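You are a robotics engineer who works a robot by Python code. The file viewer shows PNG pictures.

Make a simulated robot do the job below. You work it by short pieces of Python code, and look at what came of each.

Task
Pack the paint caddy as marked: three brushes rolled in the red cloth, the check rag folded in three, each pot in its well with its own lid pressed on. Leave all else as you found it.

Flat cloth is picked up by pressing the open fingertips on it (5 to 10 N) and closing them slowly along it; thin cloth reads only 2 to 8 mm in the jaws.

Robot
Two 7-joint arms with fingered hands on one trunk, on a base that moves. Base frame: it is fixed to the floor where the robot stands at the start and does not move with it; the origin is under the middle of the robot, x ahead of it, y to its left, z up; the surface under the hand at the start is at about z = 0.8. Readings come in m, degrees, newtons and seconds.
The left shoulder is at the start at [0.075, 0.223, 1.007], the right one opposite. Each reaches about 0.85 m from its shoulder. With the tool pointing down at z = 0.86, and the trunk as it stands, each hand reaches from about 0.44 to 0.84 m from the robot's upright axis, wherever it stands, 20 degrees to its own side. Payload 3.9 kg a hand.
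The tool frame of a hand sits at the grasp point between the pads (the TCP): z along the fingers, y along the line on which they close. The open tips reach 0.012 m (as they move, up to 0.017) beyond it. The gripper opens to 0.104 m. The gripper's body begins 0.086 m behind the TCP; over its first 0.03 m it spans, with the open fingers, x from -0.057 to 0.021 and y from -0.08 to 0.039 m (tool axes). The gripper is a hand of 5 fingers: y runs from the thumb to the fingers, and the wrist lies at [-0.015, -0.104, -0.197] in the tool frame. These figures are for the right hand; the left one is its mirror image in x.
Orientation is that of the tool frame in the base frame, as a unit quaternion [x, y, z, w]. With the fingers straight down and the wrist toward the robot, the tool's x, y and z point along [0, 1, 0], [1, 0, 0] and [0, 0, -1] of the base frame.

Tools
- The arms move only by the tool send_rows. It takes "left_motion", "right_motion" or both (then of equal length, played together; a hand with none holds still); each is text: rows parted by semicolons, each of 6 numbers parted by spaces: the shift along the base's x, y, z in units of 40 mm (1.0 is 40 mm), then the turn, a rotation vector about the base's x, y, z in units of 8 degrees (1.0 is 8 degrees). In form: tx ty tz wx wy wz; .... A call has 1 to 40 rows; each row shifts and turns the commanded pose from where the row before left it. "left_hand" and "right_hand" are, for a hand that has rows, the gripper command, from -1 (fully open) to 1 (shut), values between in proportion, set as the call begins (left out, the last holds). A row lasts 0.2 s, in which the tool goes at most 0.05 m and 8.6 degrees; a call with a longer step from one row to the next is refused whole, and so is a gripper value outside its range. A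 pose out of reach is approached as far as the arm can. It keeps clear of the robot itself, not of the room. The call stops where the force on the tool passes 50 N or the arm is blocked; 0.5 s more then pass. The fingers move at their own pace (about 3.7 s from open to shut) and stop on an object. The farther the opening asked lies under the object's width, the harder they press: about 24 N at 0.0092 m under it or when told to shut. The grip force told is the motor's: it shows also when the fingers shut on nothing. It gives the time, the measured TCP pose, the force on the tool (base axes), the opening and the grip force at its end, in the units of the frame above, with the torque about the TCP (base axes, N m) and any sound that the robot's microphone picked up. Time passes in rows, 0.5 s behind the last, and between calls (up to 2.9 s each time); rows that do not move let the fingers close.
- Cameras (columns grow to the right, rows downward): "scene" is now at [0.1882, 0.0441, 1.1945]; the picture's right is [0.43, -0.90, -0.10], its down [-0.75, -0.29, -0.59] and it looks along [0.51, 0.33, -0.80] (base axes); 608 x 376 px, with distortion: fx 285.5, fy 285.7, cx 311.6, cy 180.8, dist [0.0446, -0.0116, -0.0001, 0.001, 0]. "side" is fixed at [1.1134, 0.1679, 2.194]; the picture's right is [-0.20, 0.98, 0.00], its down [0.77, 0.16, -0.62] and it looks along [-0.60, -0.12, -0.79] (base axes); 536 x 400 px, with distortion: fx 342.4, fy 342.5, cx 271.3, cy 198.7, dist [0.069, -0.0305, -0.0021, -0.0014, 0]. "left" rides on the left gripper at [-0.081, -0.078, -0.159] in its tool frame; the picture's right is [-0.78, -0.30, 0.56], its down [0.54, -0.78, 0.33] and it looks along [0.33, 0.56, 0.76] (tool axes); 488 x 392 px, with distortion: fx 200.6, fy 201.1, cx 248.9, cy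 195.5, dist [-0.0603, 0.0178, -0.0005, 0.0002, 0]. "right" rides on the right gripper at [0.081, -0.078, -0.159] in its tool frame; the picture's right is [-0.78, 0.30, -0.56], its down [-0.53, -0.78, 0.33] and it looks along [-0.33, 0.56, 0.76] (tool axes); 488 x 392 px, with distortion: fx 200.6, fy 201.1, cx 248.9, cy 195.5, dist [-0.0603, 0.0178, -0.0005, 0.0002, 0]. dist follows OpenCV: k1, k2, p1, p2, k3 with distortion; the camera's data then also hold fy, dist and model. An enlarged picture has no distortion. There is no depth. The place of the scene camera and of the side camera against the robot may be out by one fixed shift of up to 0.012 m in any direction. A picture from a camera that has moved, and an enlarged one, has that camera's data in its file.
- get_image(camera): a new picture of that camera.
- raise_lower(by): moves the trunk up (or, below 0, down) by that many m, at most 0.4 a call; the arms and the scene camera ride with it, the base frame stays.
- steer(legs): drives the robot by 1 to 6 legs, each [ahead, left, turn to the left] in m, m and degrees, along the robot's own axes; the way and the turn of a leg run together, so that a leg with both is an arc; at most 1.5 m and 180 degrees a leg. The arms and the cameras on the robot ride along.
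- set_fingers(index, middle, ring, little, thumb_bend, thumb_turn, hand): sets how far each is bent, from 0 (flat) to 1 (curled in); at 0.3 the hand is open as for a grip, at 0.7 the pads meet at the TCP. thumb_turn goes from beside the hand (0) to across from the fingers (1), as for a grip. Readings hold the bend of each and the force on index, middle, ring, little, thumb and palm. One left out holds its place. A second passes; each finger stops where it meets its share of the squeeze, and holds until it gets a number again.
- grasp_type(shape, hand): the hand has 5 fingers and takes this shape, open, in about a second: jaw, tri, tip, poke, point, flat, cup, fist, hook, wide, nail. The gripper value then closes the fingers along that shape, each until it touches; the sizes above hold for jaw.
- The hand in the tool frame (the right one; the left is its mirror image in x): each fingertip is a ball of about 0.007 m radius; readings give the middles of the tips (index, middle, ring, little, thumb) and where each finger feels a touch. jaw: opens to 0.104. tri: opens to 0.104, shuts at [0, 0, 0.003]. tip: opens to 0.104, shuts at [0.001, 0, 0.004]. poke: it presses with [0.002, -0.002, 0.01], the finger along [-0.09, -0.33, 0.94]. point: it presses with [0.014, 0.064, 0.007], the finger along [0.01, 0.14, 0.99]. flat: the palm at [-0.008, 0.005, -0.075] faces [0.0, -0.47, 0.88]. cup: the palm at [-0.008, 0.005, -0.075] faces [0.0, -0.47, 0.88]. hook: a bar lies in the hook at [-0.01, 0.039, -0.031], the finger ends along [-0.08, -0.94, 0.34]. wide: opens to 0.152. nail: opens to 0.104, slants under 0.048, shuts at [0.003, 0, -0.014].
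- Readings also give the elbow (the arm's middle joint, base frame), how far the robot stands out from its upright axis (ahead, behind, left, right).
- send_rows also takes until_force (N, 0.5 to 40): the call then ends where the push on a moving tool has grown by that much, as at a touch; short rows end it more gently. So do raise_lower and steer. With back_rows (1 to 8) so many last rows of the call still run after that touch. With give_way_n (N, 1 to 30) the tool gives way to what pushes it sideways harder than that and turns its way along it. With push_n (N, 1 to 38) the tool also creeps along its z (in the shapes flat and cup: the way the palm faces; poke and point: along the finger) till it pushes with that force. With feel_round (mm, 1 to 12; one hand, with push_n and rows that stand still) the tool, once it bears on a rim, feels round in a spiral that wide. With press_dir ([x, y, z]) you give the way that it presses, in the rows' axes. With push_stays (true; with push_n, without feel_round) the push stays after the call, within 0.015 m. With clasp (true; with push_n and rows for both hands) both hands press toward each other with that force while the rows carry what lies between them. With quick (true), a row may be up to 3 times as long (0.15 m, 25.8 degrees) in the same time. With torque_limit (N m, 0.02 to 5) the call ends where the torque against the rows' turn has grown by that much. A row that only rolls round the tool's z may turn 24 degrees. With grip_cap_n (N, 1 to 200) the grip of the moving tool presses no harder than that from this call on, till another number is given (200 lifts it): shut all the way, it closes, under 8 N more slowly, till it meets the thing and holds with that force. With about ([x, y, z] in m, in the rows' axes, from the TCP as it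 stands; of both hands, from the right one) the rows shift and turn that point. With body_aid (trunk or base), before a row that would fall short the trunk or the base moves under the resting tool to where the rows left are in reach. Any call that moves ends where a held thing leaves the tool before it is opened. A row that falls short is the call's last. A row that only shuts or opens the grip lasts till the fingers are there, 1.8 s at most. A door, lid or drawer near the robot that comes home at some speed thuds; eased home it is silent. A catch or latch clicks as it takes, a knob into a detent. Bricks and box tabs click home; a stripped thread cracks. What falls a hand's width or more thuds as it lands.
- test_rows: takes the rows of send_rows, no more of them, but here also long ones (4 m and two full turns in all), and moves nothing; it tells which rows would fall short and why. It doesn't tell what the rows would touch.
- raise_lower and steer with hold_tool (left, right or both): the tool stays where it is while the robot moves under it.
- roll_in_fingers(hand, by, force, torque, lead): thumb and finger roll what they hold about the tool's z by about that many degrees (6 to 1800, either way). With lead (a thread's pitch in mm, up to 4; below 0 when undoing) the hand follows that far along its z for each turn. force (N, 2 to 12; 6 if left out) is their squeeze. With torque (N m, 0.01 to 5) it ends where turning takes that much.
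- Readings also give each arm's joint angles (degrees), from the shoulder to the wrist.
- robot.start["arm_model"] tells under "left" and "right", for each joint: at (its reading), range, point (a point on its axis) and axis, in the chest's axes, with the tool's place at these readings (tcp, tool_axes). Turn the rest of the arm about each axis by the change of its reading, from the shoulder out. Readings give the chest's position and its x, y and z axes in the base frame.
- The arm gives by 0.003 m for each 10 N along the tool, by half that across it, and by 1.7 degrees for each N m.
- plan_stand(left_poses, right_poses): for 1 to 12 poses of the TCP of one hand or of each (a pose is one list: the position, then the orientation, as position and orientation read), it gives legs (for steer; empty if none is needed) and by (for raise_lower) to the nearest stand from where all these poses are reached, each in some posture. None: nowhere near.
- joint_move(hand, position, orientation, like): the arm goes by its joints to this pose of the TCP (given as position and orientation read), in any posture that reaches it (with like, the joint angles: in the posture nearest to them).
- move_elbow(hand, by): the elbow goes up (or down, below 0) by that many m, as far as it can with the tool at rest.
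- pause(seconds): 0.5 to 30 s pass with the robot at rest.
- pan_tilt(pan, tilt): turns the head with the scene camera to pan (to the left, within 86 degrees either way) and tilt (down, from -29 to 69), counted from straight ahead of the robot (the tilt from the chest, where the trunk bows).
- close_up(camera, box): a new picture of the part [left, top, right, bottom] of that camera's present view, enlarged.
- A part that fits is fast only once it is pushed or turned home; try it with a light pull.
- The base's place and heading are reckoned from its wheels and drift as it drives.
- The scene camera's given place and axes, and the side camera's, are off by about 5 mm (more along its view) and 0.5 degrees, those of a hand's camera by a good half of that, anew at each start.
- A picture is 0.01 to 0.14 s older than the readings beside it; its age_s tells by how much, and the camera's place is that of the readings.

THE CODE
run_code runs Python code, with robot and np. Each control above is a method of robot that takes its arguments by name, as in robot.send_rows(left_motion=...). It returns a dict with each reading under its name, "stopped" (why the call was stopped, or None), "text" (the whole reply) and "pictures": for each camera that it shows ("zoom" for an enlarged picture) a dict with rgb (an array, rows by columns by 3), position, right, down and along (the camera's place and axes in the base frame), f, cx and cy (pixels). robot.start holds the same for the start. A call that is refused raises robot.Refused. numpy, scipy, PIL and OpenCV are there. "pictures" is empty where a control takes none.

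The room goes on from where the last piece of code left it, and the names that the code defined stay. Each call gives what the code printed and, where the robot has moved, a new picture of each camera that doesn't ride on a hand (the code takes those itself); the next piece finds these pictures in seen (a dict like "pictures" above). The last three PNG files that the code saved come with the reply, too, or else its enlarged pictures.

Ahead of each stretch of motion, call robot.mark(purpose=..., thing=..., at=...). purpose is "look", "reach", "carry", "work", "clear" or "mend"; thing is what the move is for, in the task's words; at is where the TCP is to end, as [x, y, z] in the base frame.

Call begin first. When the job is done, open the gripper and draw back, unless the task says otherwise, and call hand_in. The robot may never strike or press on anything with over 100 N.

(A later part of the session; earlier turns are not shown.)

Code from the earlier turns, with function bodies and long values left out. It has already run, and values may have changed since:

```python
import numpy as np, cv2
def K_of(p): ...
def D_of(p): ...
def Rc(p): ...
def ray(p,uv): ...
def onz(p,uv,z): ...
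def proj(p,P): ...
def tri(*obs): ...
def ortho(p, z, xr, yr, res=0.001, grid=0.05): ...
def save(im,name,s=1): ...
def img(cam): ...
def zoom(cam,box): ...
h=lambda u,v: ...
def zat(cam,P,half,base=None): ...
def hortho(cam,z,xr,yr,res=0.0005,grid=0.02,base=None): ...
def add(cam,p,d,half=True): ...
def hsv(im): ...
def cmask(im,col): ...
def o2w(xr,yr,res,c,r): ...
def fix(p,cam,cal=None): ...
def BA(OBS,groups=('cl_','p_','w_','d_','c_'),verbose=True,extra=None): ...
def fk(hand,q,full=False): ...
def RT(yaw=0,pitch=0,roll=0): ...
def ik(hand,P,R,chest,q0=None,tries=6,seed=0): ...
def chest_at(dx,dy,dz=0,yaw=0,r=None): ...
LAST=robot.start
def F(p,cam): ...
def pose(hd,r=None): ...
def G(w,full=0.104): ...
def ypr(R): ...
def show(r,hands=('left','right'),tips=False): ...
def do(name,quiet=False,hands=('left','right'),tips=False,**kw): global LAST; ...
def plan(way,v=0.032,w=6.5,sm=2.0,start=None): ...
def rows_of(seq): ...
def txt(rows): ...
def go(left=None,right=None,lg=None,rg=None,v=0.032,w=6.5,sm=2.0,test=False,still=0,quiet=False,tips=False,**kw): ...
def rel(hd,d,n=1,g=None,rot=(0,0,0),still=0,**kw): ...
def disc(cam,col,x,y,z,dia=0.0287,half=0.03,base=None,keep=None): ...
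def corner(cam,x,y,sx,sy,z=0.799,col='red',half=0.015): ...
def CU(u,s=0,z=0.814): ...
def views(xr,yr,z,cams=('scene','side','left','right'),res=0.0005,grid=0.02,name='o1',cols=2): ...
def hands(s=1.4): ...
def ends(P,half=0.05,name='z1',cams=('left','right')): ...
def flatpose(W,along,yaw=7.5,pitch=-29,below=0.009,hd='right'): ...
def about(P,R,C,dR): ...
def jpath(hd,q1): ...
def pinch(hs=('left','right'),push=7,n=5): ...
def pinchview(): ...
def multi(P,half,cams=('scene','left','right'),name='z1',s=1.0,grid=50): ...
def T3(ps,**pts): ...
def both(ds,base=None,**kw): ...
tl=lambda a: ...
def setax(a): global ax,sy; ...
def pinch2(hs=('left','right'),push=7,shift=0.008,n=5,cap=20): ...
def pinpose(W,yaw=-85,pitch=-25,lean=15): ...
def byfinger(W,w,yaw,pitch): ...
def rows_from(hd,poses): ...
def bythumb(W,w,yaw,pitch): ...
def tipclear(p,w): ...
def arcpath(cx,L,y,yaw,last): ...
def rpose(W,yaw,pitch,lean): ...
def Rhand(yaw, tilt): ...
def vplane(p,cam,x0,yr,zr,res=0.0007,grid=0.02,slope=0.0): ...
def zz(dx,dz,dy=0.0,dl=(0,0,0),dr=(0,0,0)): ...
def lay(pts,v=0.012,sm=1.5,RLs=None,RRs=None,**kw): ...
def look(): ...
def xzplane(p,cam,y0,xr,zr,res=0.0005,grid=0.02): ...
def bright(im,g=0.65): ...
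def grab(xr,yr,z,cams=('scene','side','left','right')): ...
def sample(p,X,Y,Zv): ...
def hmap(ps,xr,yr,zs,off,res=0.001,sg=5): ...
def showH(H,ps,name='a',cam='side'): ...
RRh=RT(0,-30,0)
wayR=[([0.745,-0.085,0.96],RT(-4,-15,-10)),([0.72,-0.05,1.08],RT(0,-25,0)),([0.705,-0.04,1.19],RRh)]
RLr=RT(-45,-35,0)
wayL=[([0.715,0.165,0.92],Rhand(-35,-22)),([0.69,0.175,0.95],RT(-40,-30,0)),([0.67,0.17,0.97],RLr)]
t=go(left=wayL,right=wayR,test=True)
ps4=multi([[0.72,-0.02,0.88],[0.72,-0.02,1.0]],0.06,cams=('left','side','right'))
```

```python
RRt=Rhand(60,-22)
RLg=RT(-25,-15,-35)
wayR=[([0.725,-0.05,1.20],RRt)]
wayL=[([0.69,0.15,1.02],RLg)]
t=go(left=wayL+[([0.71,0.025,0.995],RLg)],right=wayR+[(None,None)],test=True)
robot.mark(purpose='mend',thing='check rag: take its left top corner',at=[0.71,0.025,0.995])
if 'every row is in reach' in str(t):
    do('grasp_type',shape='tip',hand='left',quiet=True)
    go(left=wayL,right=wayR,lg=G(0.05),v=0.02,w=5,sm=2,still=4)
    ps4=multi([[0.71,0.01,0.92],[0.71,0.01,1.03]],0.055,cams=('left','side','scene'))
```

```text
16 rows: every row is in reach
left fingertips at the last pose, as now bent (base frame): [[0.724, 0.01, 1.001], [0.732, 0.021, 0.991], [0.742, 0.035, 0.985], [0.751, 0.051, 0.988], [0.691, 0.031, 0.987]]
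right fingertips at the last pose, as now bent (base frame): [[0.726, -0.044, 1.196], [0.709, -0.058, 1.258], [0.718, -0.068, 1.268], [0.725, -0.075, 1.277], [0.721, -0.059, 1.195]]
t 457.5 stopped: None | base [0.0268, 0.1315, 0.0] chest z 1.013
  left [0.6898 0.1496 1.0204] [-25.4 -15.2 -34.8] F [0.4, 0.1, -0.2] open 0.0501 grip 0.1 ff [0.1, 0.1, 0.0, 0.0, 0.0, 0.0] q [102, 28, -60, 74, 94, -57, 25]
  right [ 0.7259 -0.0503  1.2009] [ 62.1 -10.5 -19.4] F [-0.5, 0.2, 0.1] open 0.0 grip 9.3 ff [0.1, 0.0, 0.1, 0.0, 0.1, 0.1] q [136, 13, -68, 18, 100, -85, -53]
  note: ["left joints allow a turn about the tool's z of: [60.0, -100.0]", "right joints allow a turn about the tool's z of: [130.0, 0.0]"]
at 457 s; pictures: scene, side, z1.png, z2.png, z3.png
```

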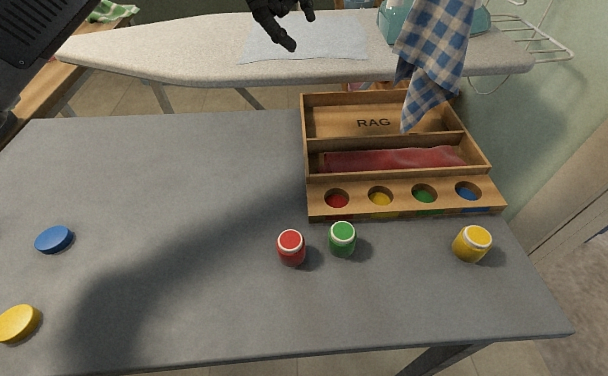

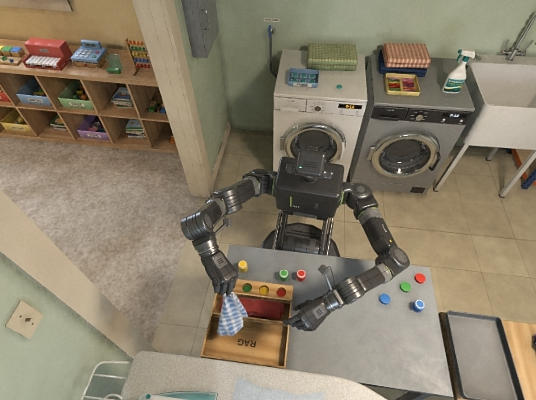

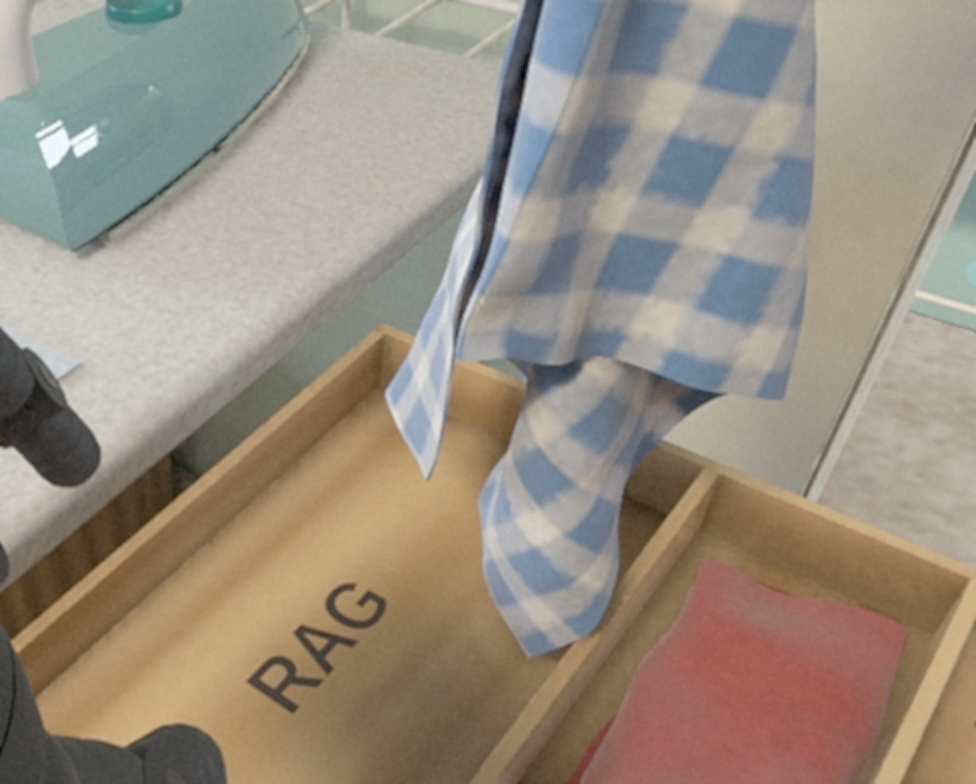

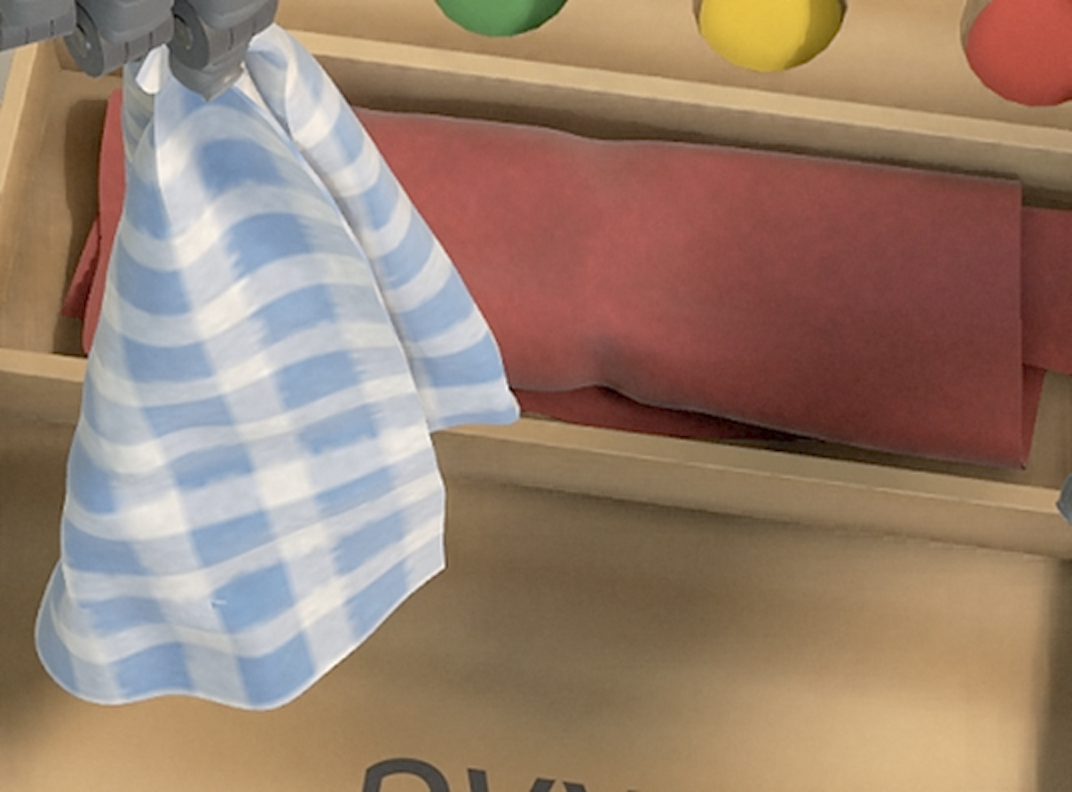

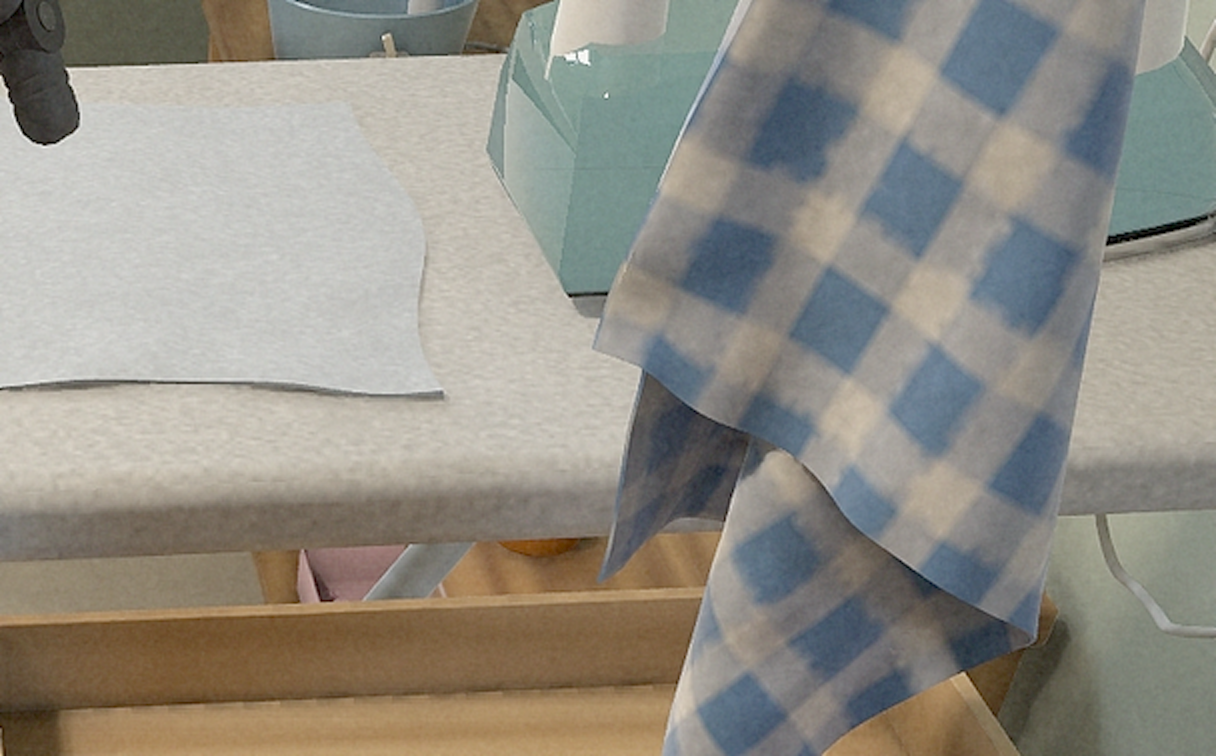

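```python
T3(ps4,TL=[(457,360),(519,418),(593,347)],HR=[(428,479),(445,568),(599,582)],e1=[(600,357),None,(790,452)],e3=[(784,398),None,(1035,643)],dark10=[(495,345),None,(675,372)],dk2=[(550,290),None,(728,262)])
p=ps4[1]
for z in (0.985,0.995): print(z,onz(p,h(430,432),z).round(4))
# the crease, and the other sheet's edge, higher up
for z in (1.0,1.02,1.04):
    for n,pts in dict(crease=[(519,418),(500,350),(470,300),(400,190)],other=[(445,568),(443,480),(430,430),(400,340)]).items():
        print(z,n,[ (onz(p,h(*uv),z).round(3).tolist()[:2],(proj(ps4[0],onz(p,h(*uv),z))[0]*2).round().tolist()) for uv in pts])
print(LAST['left_fingertips'])
```

```text
TL (array([0.7125, 0.001 , 0.9728]), [0.0012, 0.0013, 0.0018])
HR (array([ 0.7268, -0.0179,  0.9016]), [0.0017, 0.001, 0.0018])
e1 (array([ 0.6905, -0.044 ,  0.9579]), [0.0003, 0.0003])
e3 (array([ 0.6535, -0.1012,  0.9279]), [0.0006, 0.0006])
dark10 (array([ 0.7103, -0.0177,  0.968 ]), [0.0, 0.0])
dk2 (array([ 0.6979, -0.0183,  0.9965]), [0.0032, 0.0032])
0.985 [ 0.7242 -0.0172  0.985 ]
0.995 [ 0.7274 -0.0157  0.995 ]
1.0 crease [([0.722, 0.004], [428.0, 269.0]), ([0.708, -0.004], [491.0, 276.0]), ([0.698, -0.014], [543.0, 274.0]), ([0.677, -0.035], [665.0, 268.0])]
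1.0 other [([0.757, -0.004], [342.0, 214.0]), ([0.739, -0.01], [406.0, 228.0]), ([0.729, -0.015], [448.0, 232.0]), ([0.71, -0.027], [530.0, 238.0])]
1.02 crease [([0.729, 0.006], [409.0, 200.0]), ([0.715, -0.001], [472.0, 206.0]), ([0.705, -0.011], [526.0, 203.0]), ([0.684, -0.032], [649.0, 197.0])]
1.02 other [([0.763, -0.001], [323.0, 150.0]), ([0.745, -0.007], [387.0, 163.0]), ([0.735, -0.012], [430.0, 166.0]), ([0.717, -0.023], [512.0, 170.0])]
1.04 crease [([0.735, 0.009], [388.0, 127.0]), ([0.722, 0.001], [452.0, 131.0]), ([0.712, -0.008], [507.0, 128.0]), ([0.692, -0.029], [632.0, 120.0])]
1.04 other [([0.769, 0.001], [302.0, 81.0]), ([0.751, -0.004], [367.0, 92.0]), ([0.741, -0.009], [410.0, 95.0]), ([0.724, -0.02], [494.0, 97.0])]
[[0.0007, 0.0325, 0.005], [0.009, -0.0043, -0.0478], [0.0246, -0.007, -0.0551], [0.0371, -0.0075, -0.0628], [0.0003, -0.0326, 0.0028]]
at 457 s; pictures: none, as the robot has not moved
```

```python
RLg=RT(-10,-12,-40)
wayL=[([0.711,0.06,1.0],RLg),([0.712,-0.004,0.987],RLg)]
t=go(left=wayL,test=True)
if 'every row is in reach' in str(t):
    go(left=wayL,lg=G(0.036),v=[0.022,0.014],sm=1.5)
    ps4=multi([0.712,-0.005,0.985],0.04,cams=('left','side','scene'))
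```

```text
7 rows: every row is in reach
left fingertips at the last pose, as now bent (base frame): [[0.743, -0.012, 0.991], [0.708, 0.035, 1.015], [0.709, 0.052, 1.011], [0.711, 0.066, 1.008], [0.68, 0.0, 0.978]]
t 460.5 stopped: None | base [0.0268, 0.1315, 0.0] chest z 1.0121
  left [ 0.7123 -0.0044  0.9867] [ -9.7 -11.9 -40.1] F [0.3, 0.2, -0.3] open 0.0346 grip 0.1 ff [0.0, 0.0, 0.0, 0.0, 0.0, 0.1] q [105, 9, -72, 68, 69, -47, 62]
  note: ["left joints allow a turn about the tool's z of: [70.0, -70.0]"]
at 461 s; pictures: scene, side, z1.png, z2.png, z3.png
```

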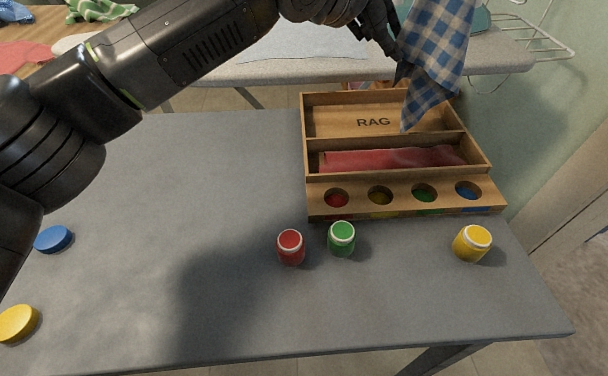

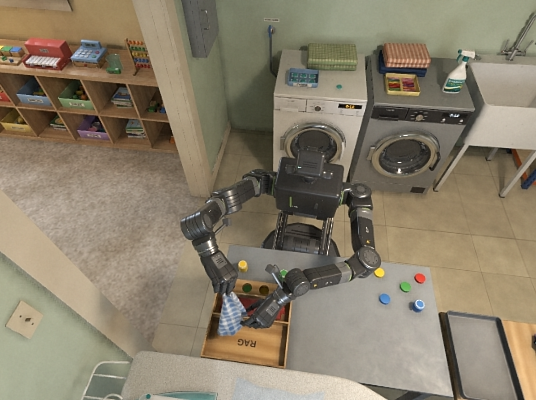

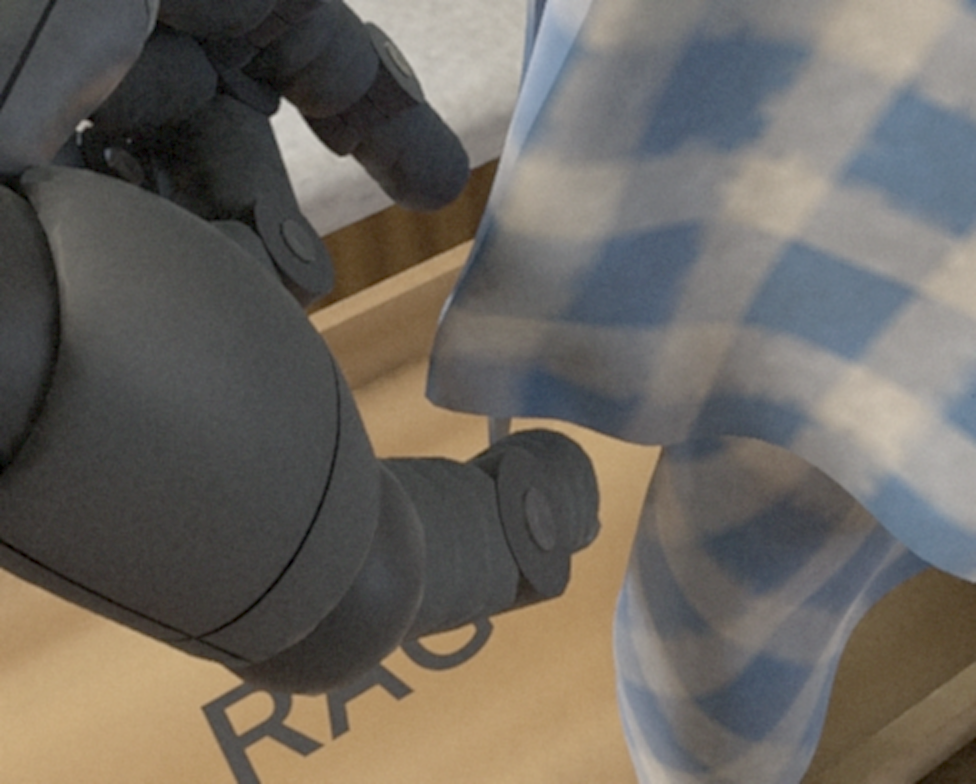

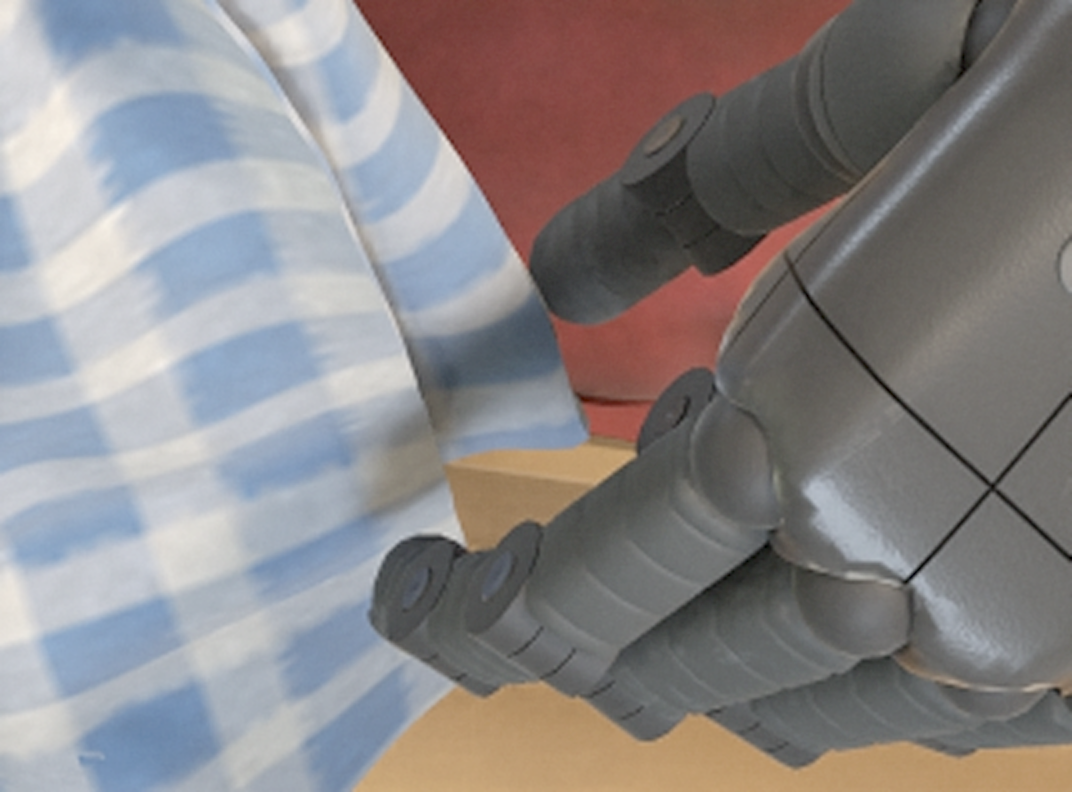

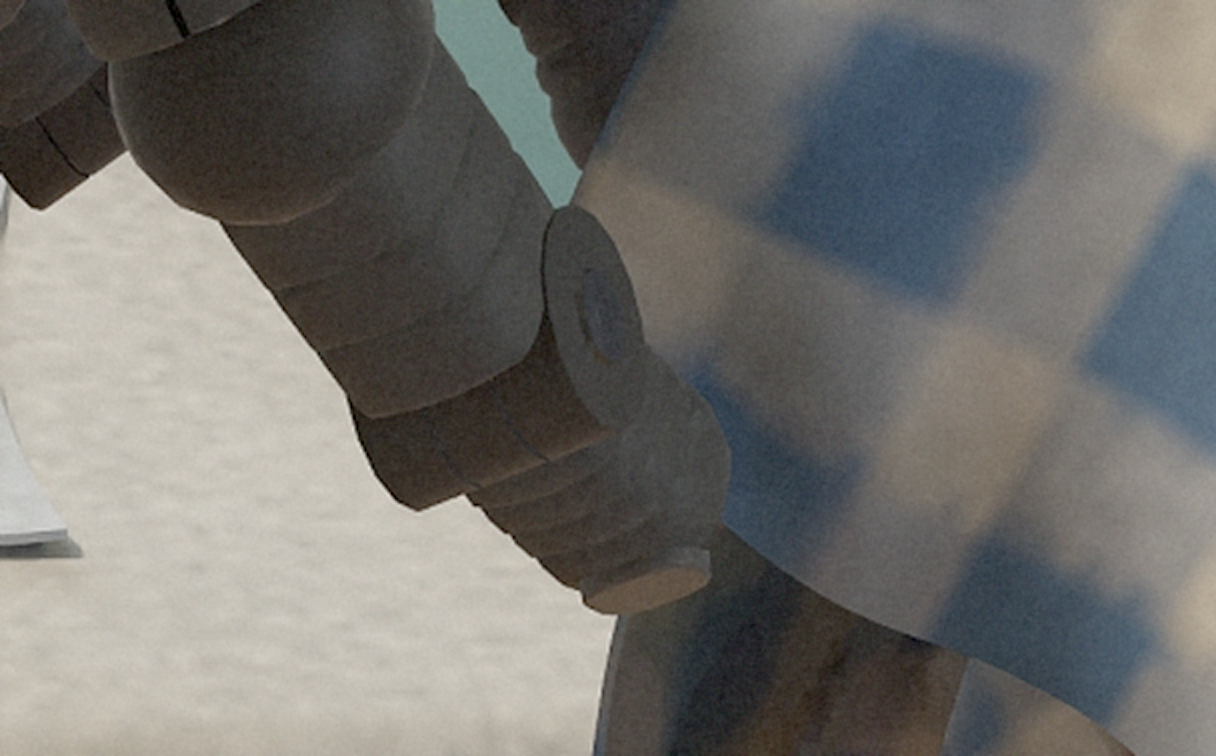

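```python
go(left=[([0.7115,-0.0075,0.986],RLg)],v=0.01,sm=1,quiet=True)
do('send_rows',left_motion='0 0 0 0 0 0',left_hand=1,grip_cap_n=20,hands=('left',),tips=True)
go(left=[([0.705,0.05,1.01],RT(-14,-14,-35))],right=[([0.728,-0.06,1.195],Rhand(48,-22))],v=0.015,sm=1.5)
hands(); save(bright(zat('scene',[[0.72,0.0,0.85],[0.70,0.0,1.05]],0.1)['rgb']),'a',1.8); save(zat('side',[[0.72,0.0,0.85],[0.70,0.0,1.15]],0.1)['rgb'],'b',2)
```

```text
t 463.5 stopped: None | base [0.0268, 0.1315, 0.0] chest z 1.0121
  left [ 0.7115 -0.0063  0.9864] [ -9.7 -11.9 -40.1] F [0.3, 0.1, -0.2] open 0.0 grip 19.8 ff [0.0, 0.0, 0.0, 0.0, 0.0, 0.1] q [105, 9, -72, 68, 69, -47, 62]
    tips [[-0.0009, 0.0048, 0.0047], [0.0091, -0.0042, -0.0518], [0.0255, -0.0063, -0.0603], [0.0355, -0.008, -0.0662], [0.0003, -0.009, 0.0046]] [0.67, 0.96, 0.98, 0.99, 0.7, 1.0]
  note: ["left joints allow a turn about the tool's z of: [70.0, -70.0]"]
t 465.2 stopped: None | base [0.0268, 0.1315, 0.0] chest z 1.0122
  left [0.7052 0.05   1.0103] [-14.3 -14.3 -35. ] F [0.7, 0.2, -0.4] open 0.0 grip 20.2 ff [0.1, 0.0, 0.0, 0.0, 0.0, 0.0] q [106, 16, -69, 73, 74, -52, 52]
  right [ 0.7276 -0.0598  1.1945] [ 50.2 -14.6 -16.5] F [-0.4, 0.1, 0.1] open 0.0 grip 9.0 ff [0.1, 0.0, 0.0, 0.0, 0.1, 0.0] q [133, 23, -70, 39, 96, -78, -32]
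  note: ["left joints allow a turn about the tool's z of: [70.0, -80.0]", "right joints allow a turn about the tool's z of: [120.0, -10.0]"]
at 467 s; pictures: scene, side, h.png, a.png, b.png
```

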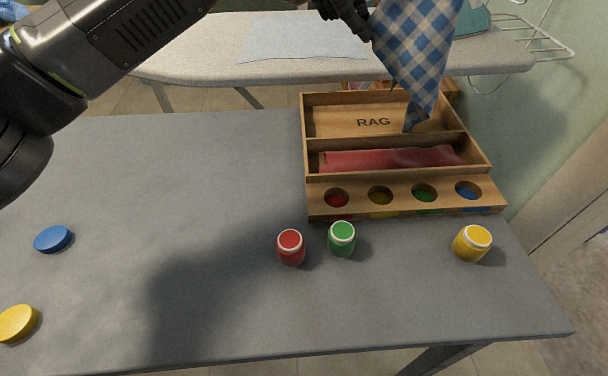

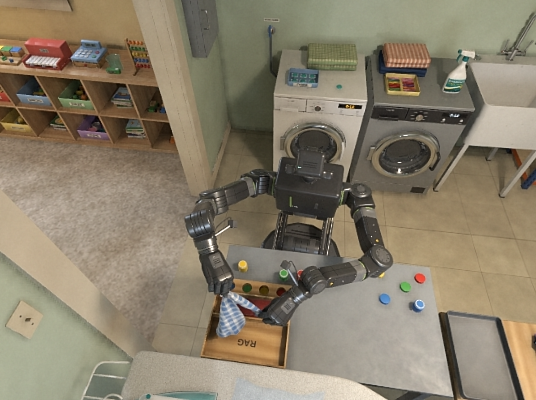

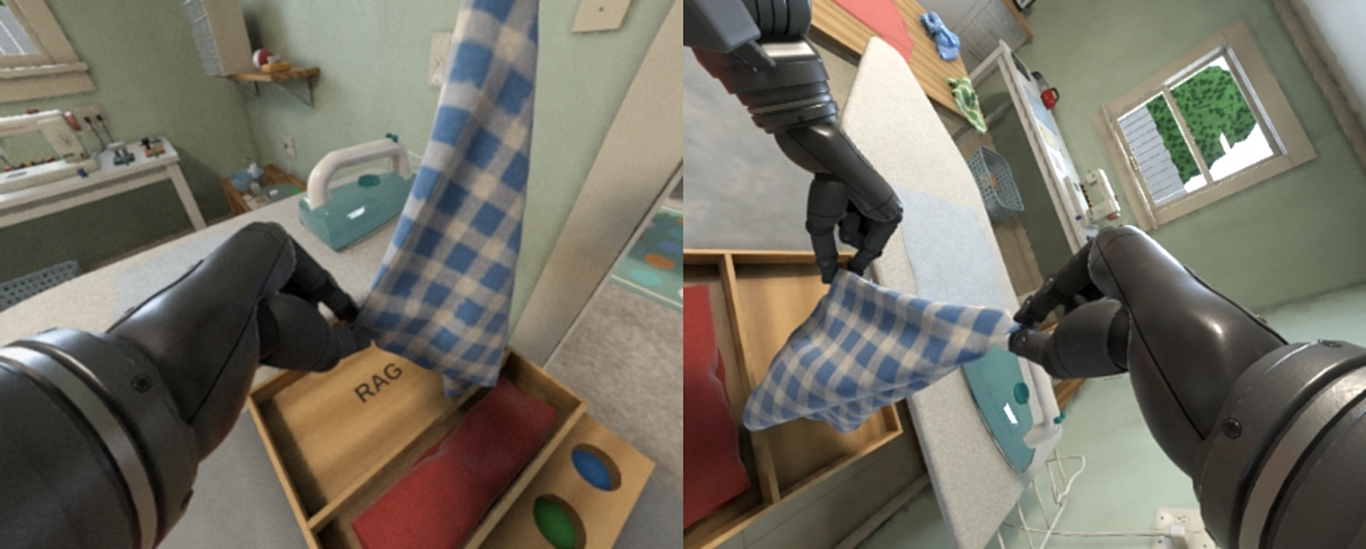

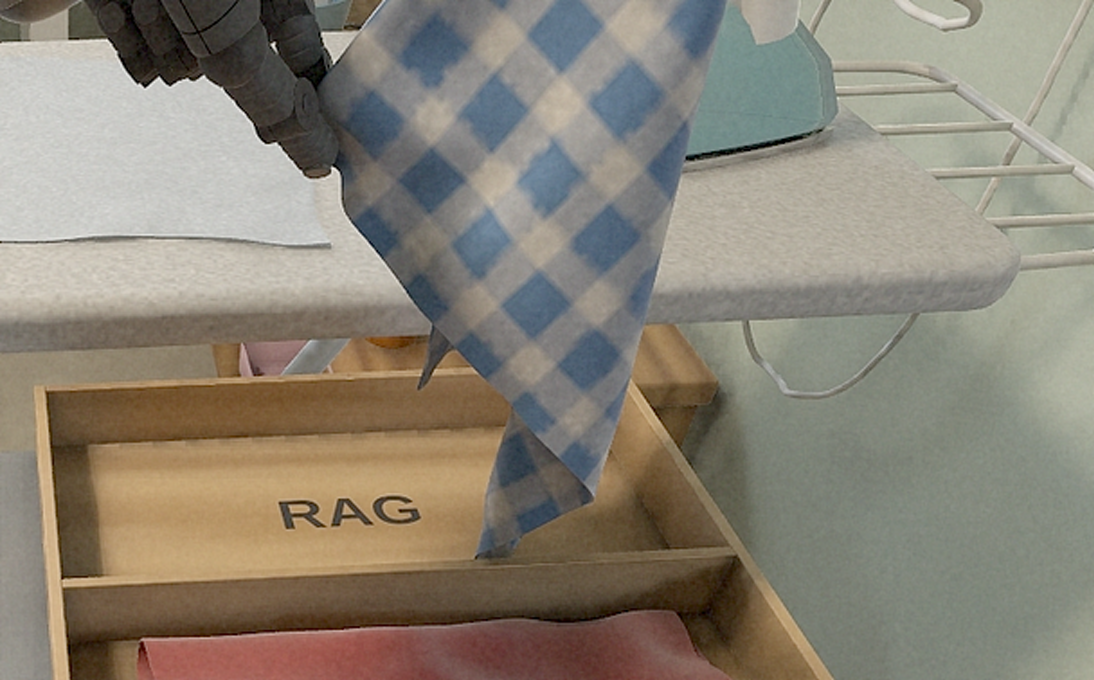

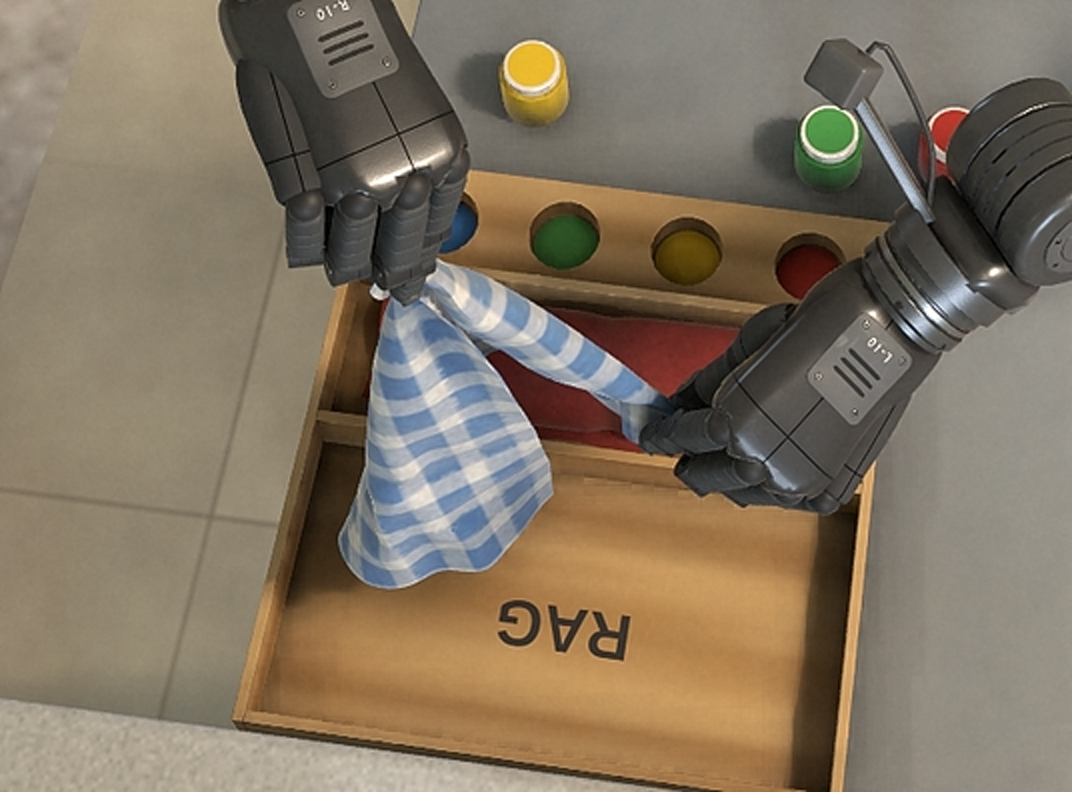

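```python
RLc=RT(-20,-20,-15); RRc=Rhand(0,-22)
wayL=[([0.712,0.088,1.065],RT(-16,-16,-28)),([0.724,0.104,1.12],RT(-18,-18,-22)),([0.735,0.107,1.165],RLc)]
wayR=[([0.735,-0.082,1.185],Rhand(32,-22)),([0.743,-0.099,1.175],Rhand(15,-22)),([0.750,-0.105,1.167],RRc)]
for a,b in zip(wayL,wayR): print(np.linalg.norm(np.array(a[0])-b[0]))
t=go(left=wayL,right=wayR,test=True)
robot.mark(purpose='carry',thing='check rag',at=wayL[-1][0])
def curtain():
    hands(); save(bright(zat('scene',[[0.75,0.0,0.85],[0.73,0.0,1.02]],0.13)['rgb']),'a',1.8); save(zat('side',[[0.75,0.0,0.85],[0.73,0.0,1.15]],0.12)['rgb'],'b',2)
if 'every row is in reach' in str(t):
    go(left=wayL,right=wayR,v=0.016,w=5,sm=2,still=3)
    curtain()
```

```text
0.20935376758014176
0.21117528264453678
0.21253940811059016
10 rows: every row is in reach
left fingertips at the last pose, as now bent (base frame): [[0.74, 0.102, 1.162], [0.724, 0.136, 1.215], [0.727, 0.153, 1.217], [0.729, 0.166, 1.217], [0.728, 0.108, 1.158]]
right fingertips at the last pose, as now bent (base frame): [[0.756, -0.101, 1.165], [0.725, -0.114, 1.221], [0.72, -0.13, 1.225], [0.717, -0.142, 1.231], [0.742, -0.104, 1.16]]
t 471.1 stopped: None | base [0.0268, 0.1315, 0.0] chest z 1.0136
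  left [0.7349 0.1069 1.1645] [-19.9 -19.9 -14.8] F [0.0, 0.3, -0.4] open 0.0 grip 20.0 ff [0.0, 0.0, 0.0, 0.0, 0.0, 0.0] q [126, 8, -66, 46, 80, -66, 25]
  right [ 0.7492 -0.1059  1.1669] [ -0.3 -21.9  -0. ] F [-0.3, 0.1, 0.3] open 0.0 grip 9.0 ff [0.0, 0.0, 0.0, 0.1, 0.0, 0.0] q [134, 32, -84, 61, 73, -70, 31]
  note: ["left joints allow a turn about the tool's z of: [30.0, -50.0]", "right joints allow a turn about the tool's z of: [70.0, -50.0]"]
at 473 s; pictures: scene, side, h.png, a.png, b.png
```

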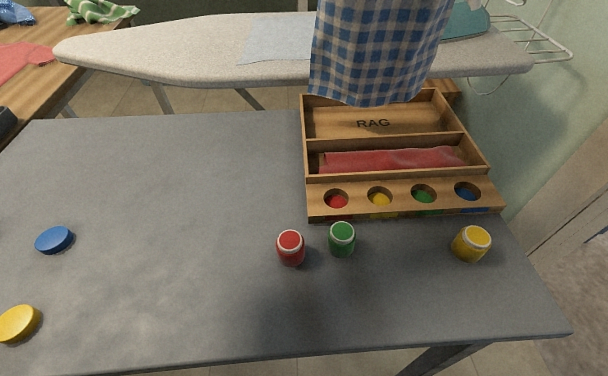

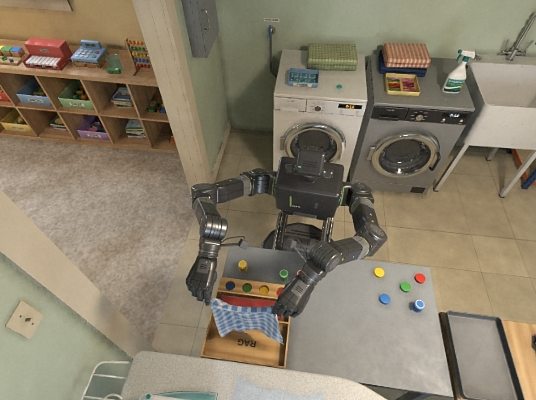

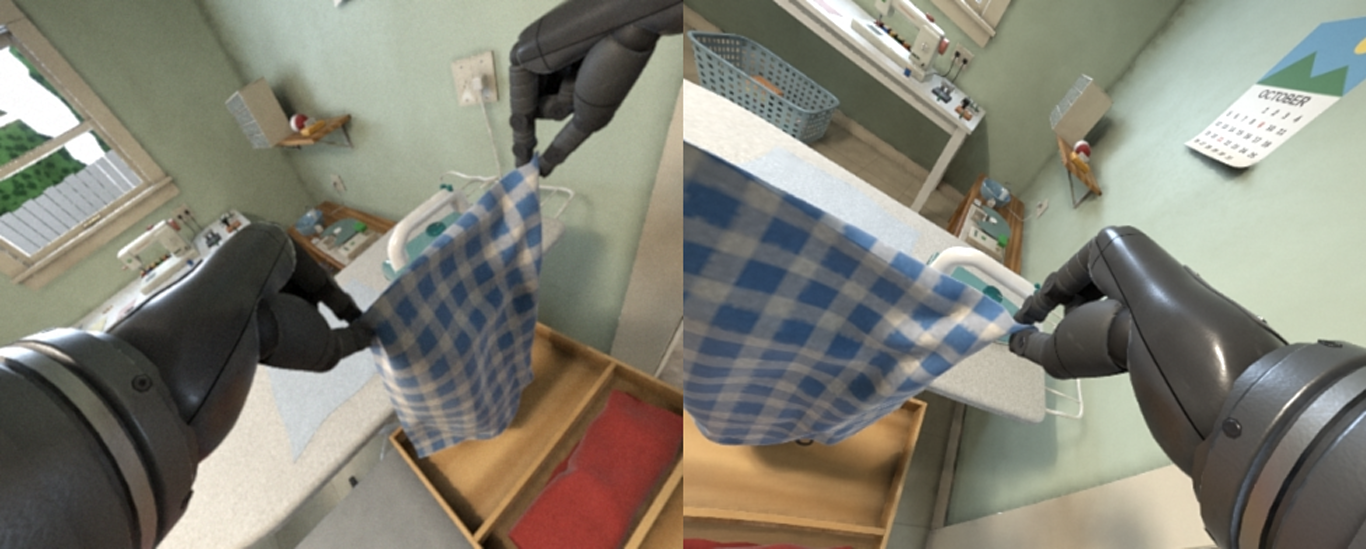

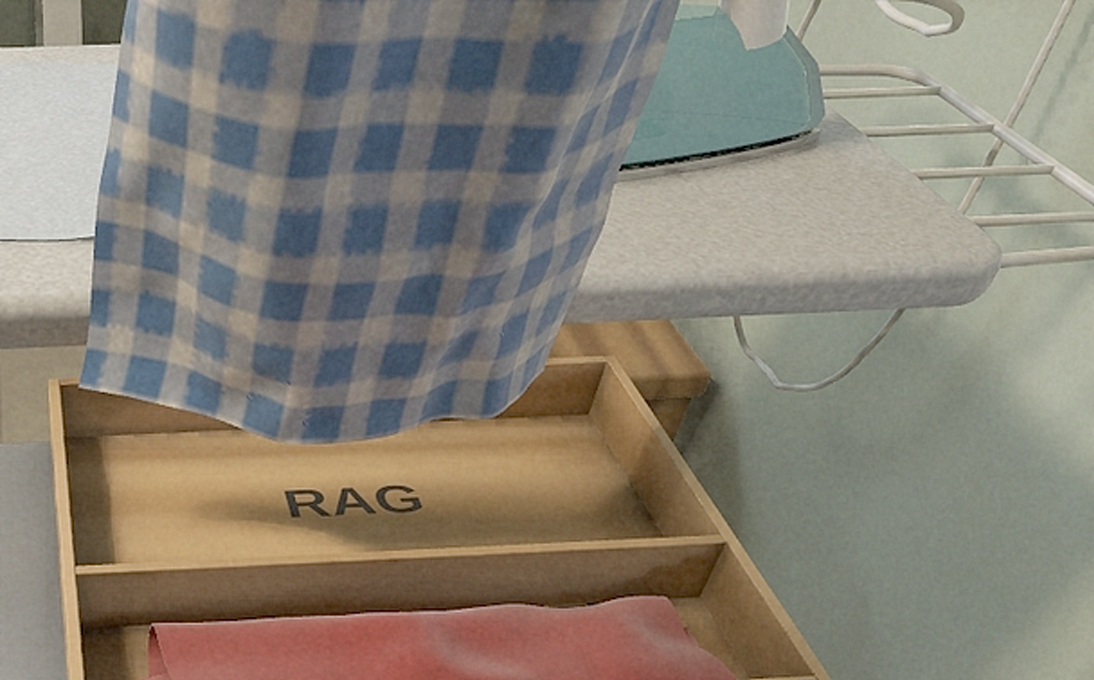

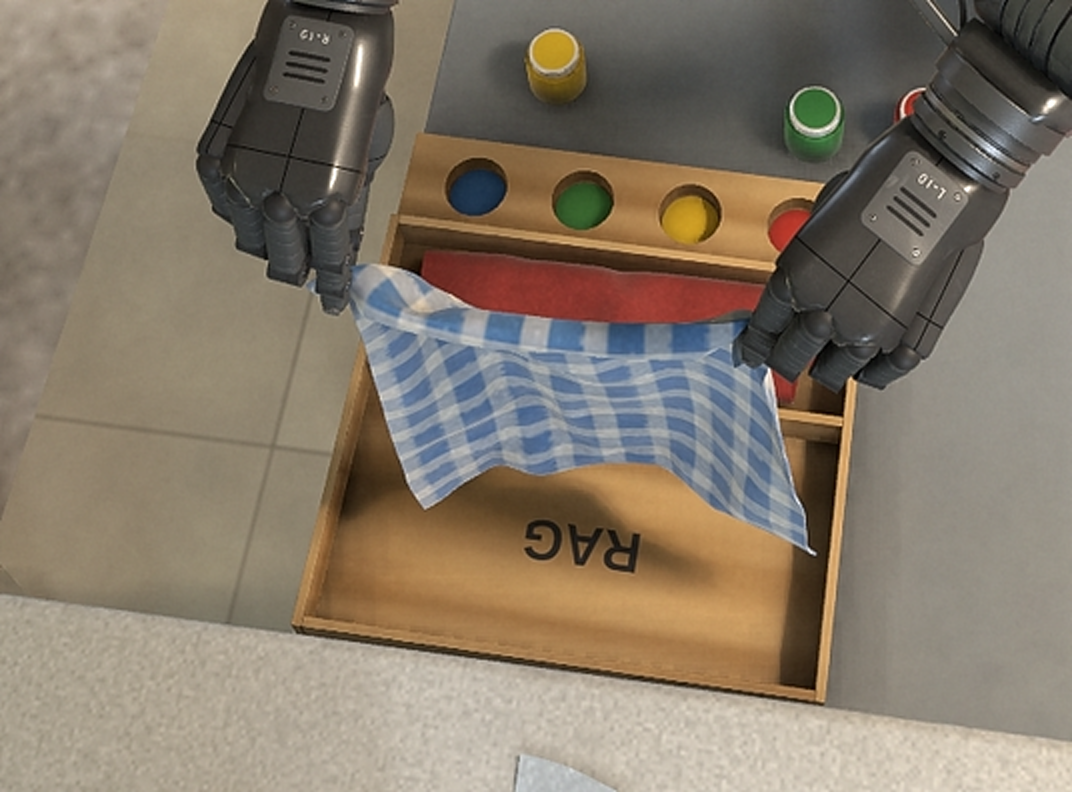

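```python
def hem(z=0.86,zoomP=None):
    ps={c:F(zat(c,[[0.72,0.14,z],[0.80,-0.14,z],[0.72,-0.14,z],[0.8,0.14,z]],0.02),c) for c in ('scene','side','left')}
    xr=(0.66,0.86); yr=(-0.17,0.17)
    ims=[ortho(p,z,xr,yr,0.0005,0.02) for p in ps.values()]; ims.append(np.zeros_like(ims[0]))
    save(np.vstack([np.hstack(ims[:2]),np.hstack(ims[2:])]),'o1')
RLc=RT(-5,-20,-15); RRc=Rhand(-8,-22)
wayL=[([0.739,0.108,1.165],RLc)]; wayR=[([0.754,-0.1125,1.167],RRc)]
t=go(left=wayL,right=wayR,test=True)
if 'every row is in reach' in str(t):
    go(left=wayL,right=wayR,v=0.005,w=4,sm=1.5,still=3)
    curtain(); hem()
```

```text
5 rows: every row is in reach
left fingertips at the last pose, as now bent (base frame): [[0.745, 0.105, 1.163], [0.72, 0.134, 1.216], [0.719, 0.151, 1.217], [0.718, 0.164, 1.217], [0.732, 0.108, 1.158]]
right fingertips at the last pose, as now bent (base frame): [[0.762, -0.109, 1.165], [0.729, -0.12, 1.22], [0.722, -0.136, 1.224], [0.717, -0.148, 1.229], [0.747, -0.11, 1.16]]
t 474.8 stopped: None | base [0.0268, 0.1315, 0.0] chest z 1.0138
  left [0.739  0.1078 1.1651] [ -5.1 -20.1 -15. ] F [0.2, 0.4, -0.1] open 0.0 grip 19.4 ff [0.1, 0.0, 0.1, 0.0, 0.0, 0.1] q [129, 7, -74, 51, 72, -68, 45]
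  right [ 0.7538 -0.1124  1.1667] [ -8.6 -21.8   3.2] F [-0.4, 0.3, 0.4] open 0.0 grip 9.5 ff [0.0, 0.0, 0.0, 0.0, 0.0, 0.0] q [134, 31, -85, 60, 69, -72, 39]
  note: ["left joints allow a turn about the tool's z of: [50.0, -40.0]", "right joints allow a turn about the tool's z of: [60.0, -60.0]"]
at 475 s; pictures: scene, side, a.png, b.png, o1.png
```

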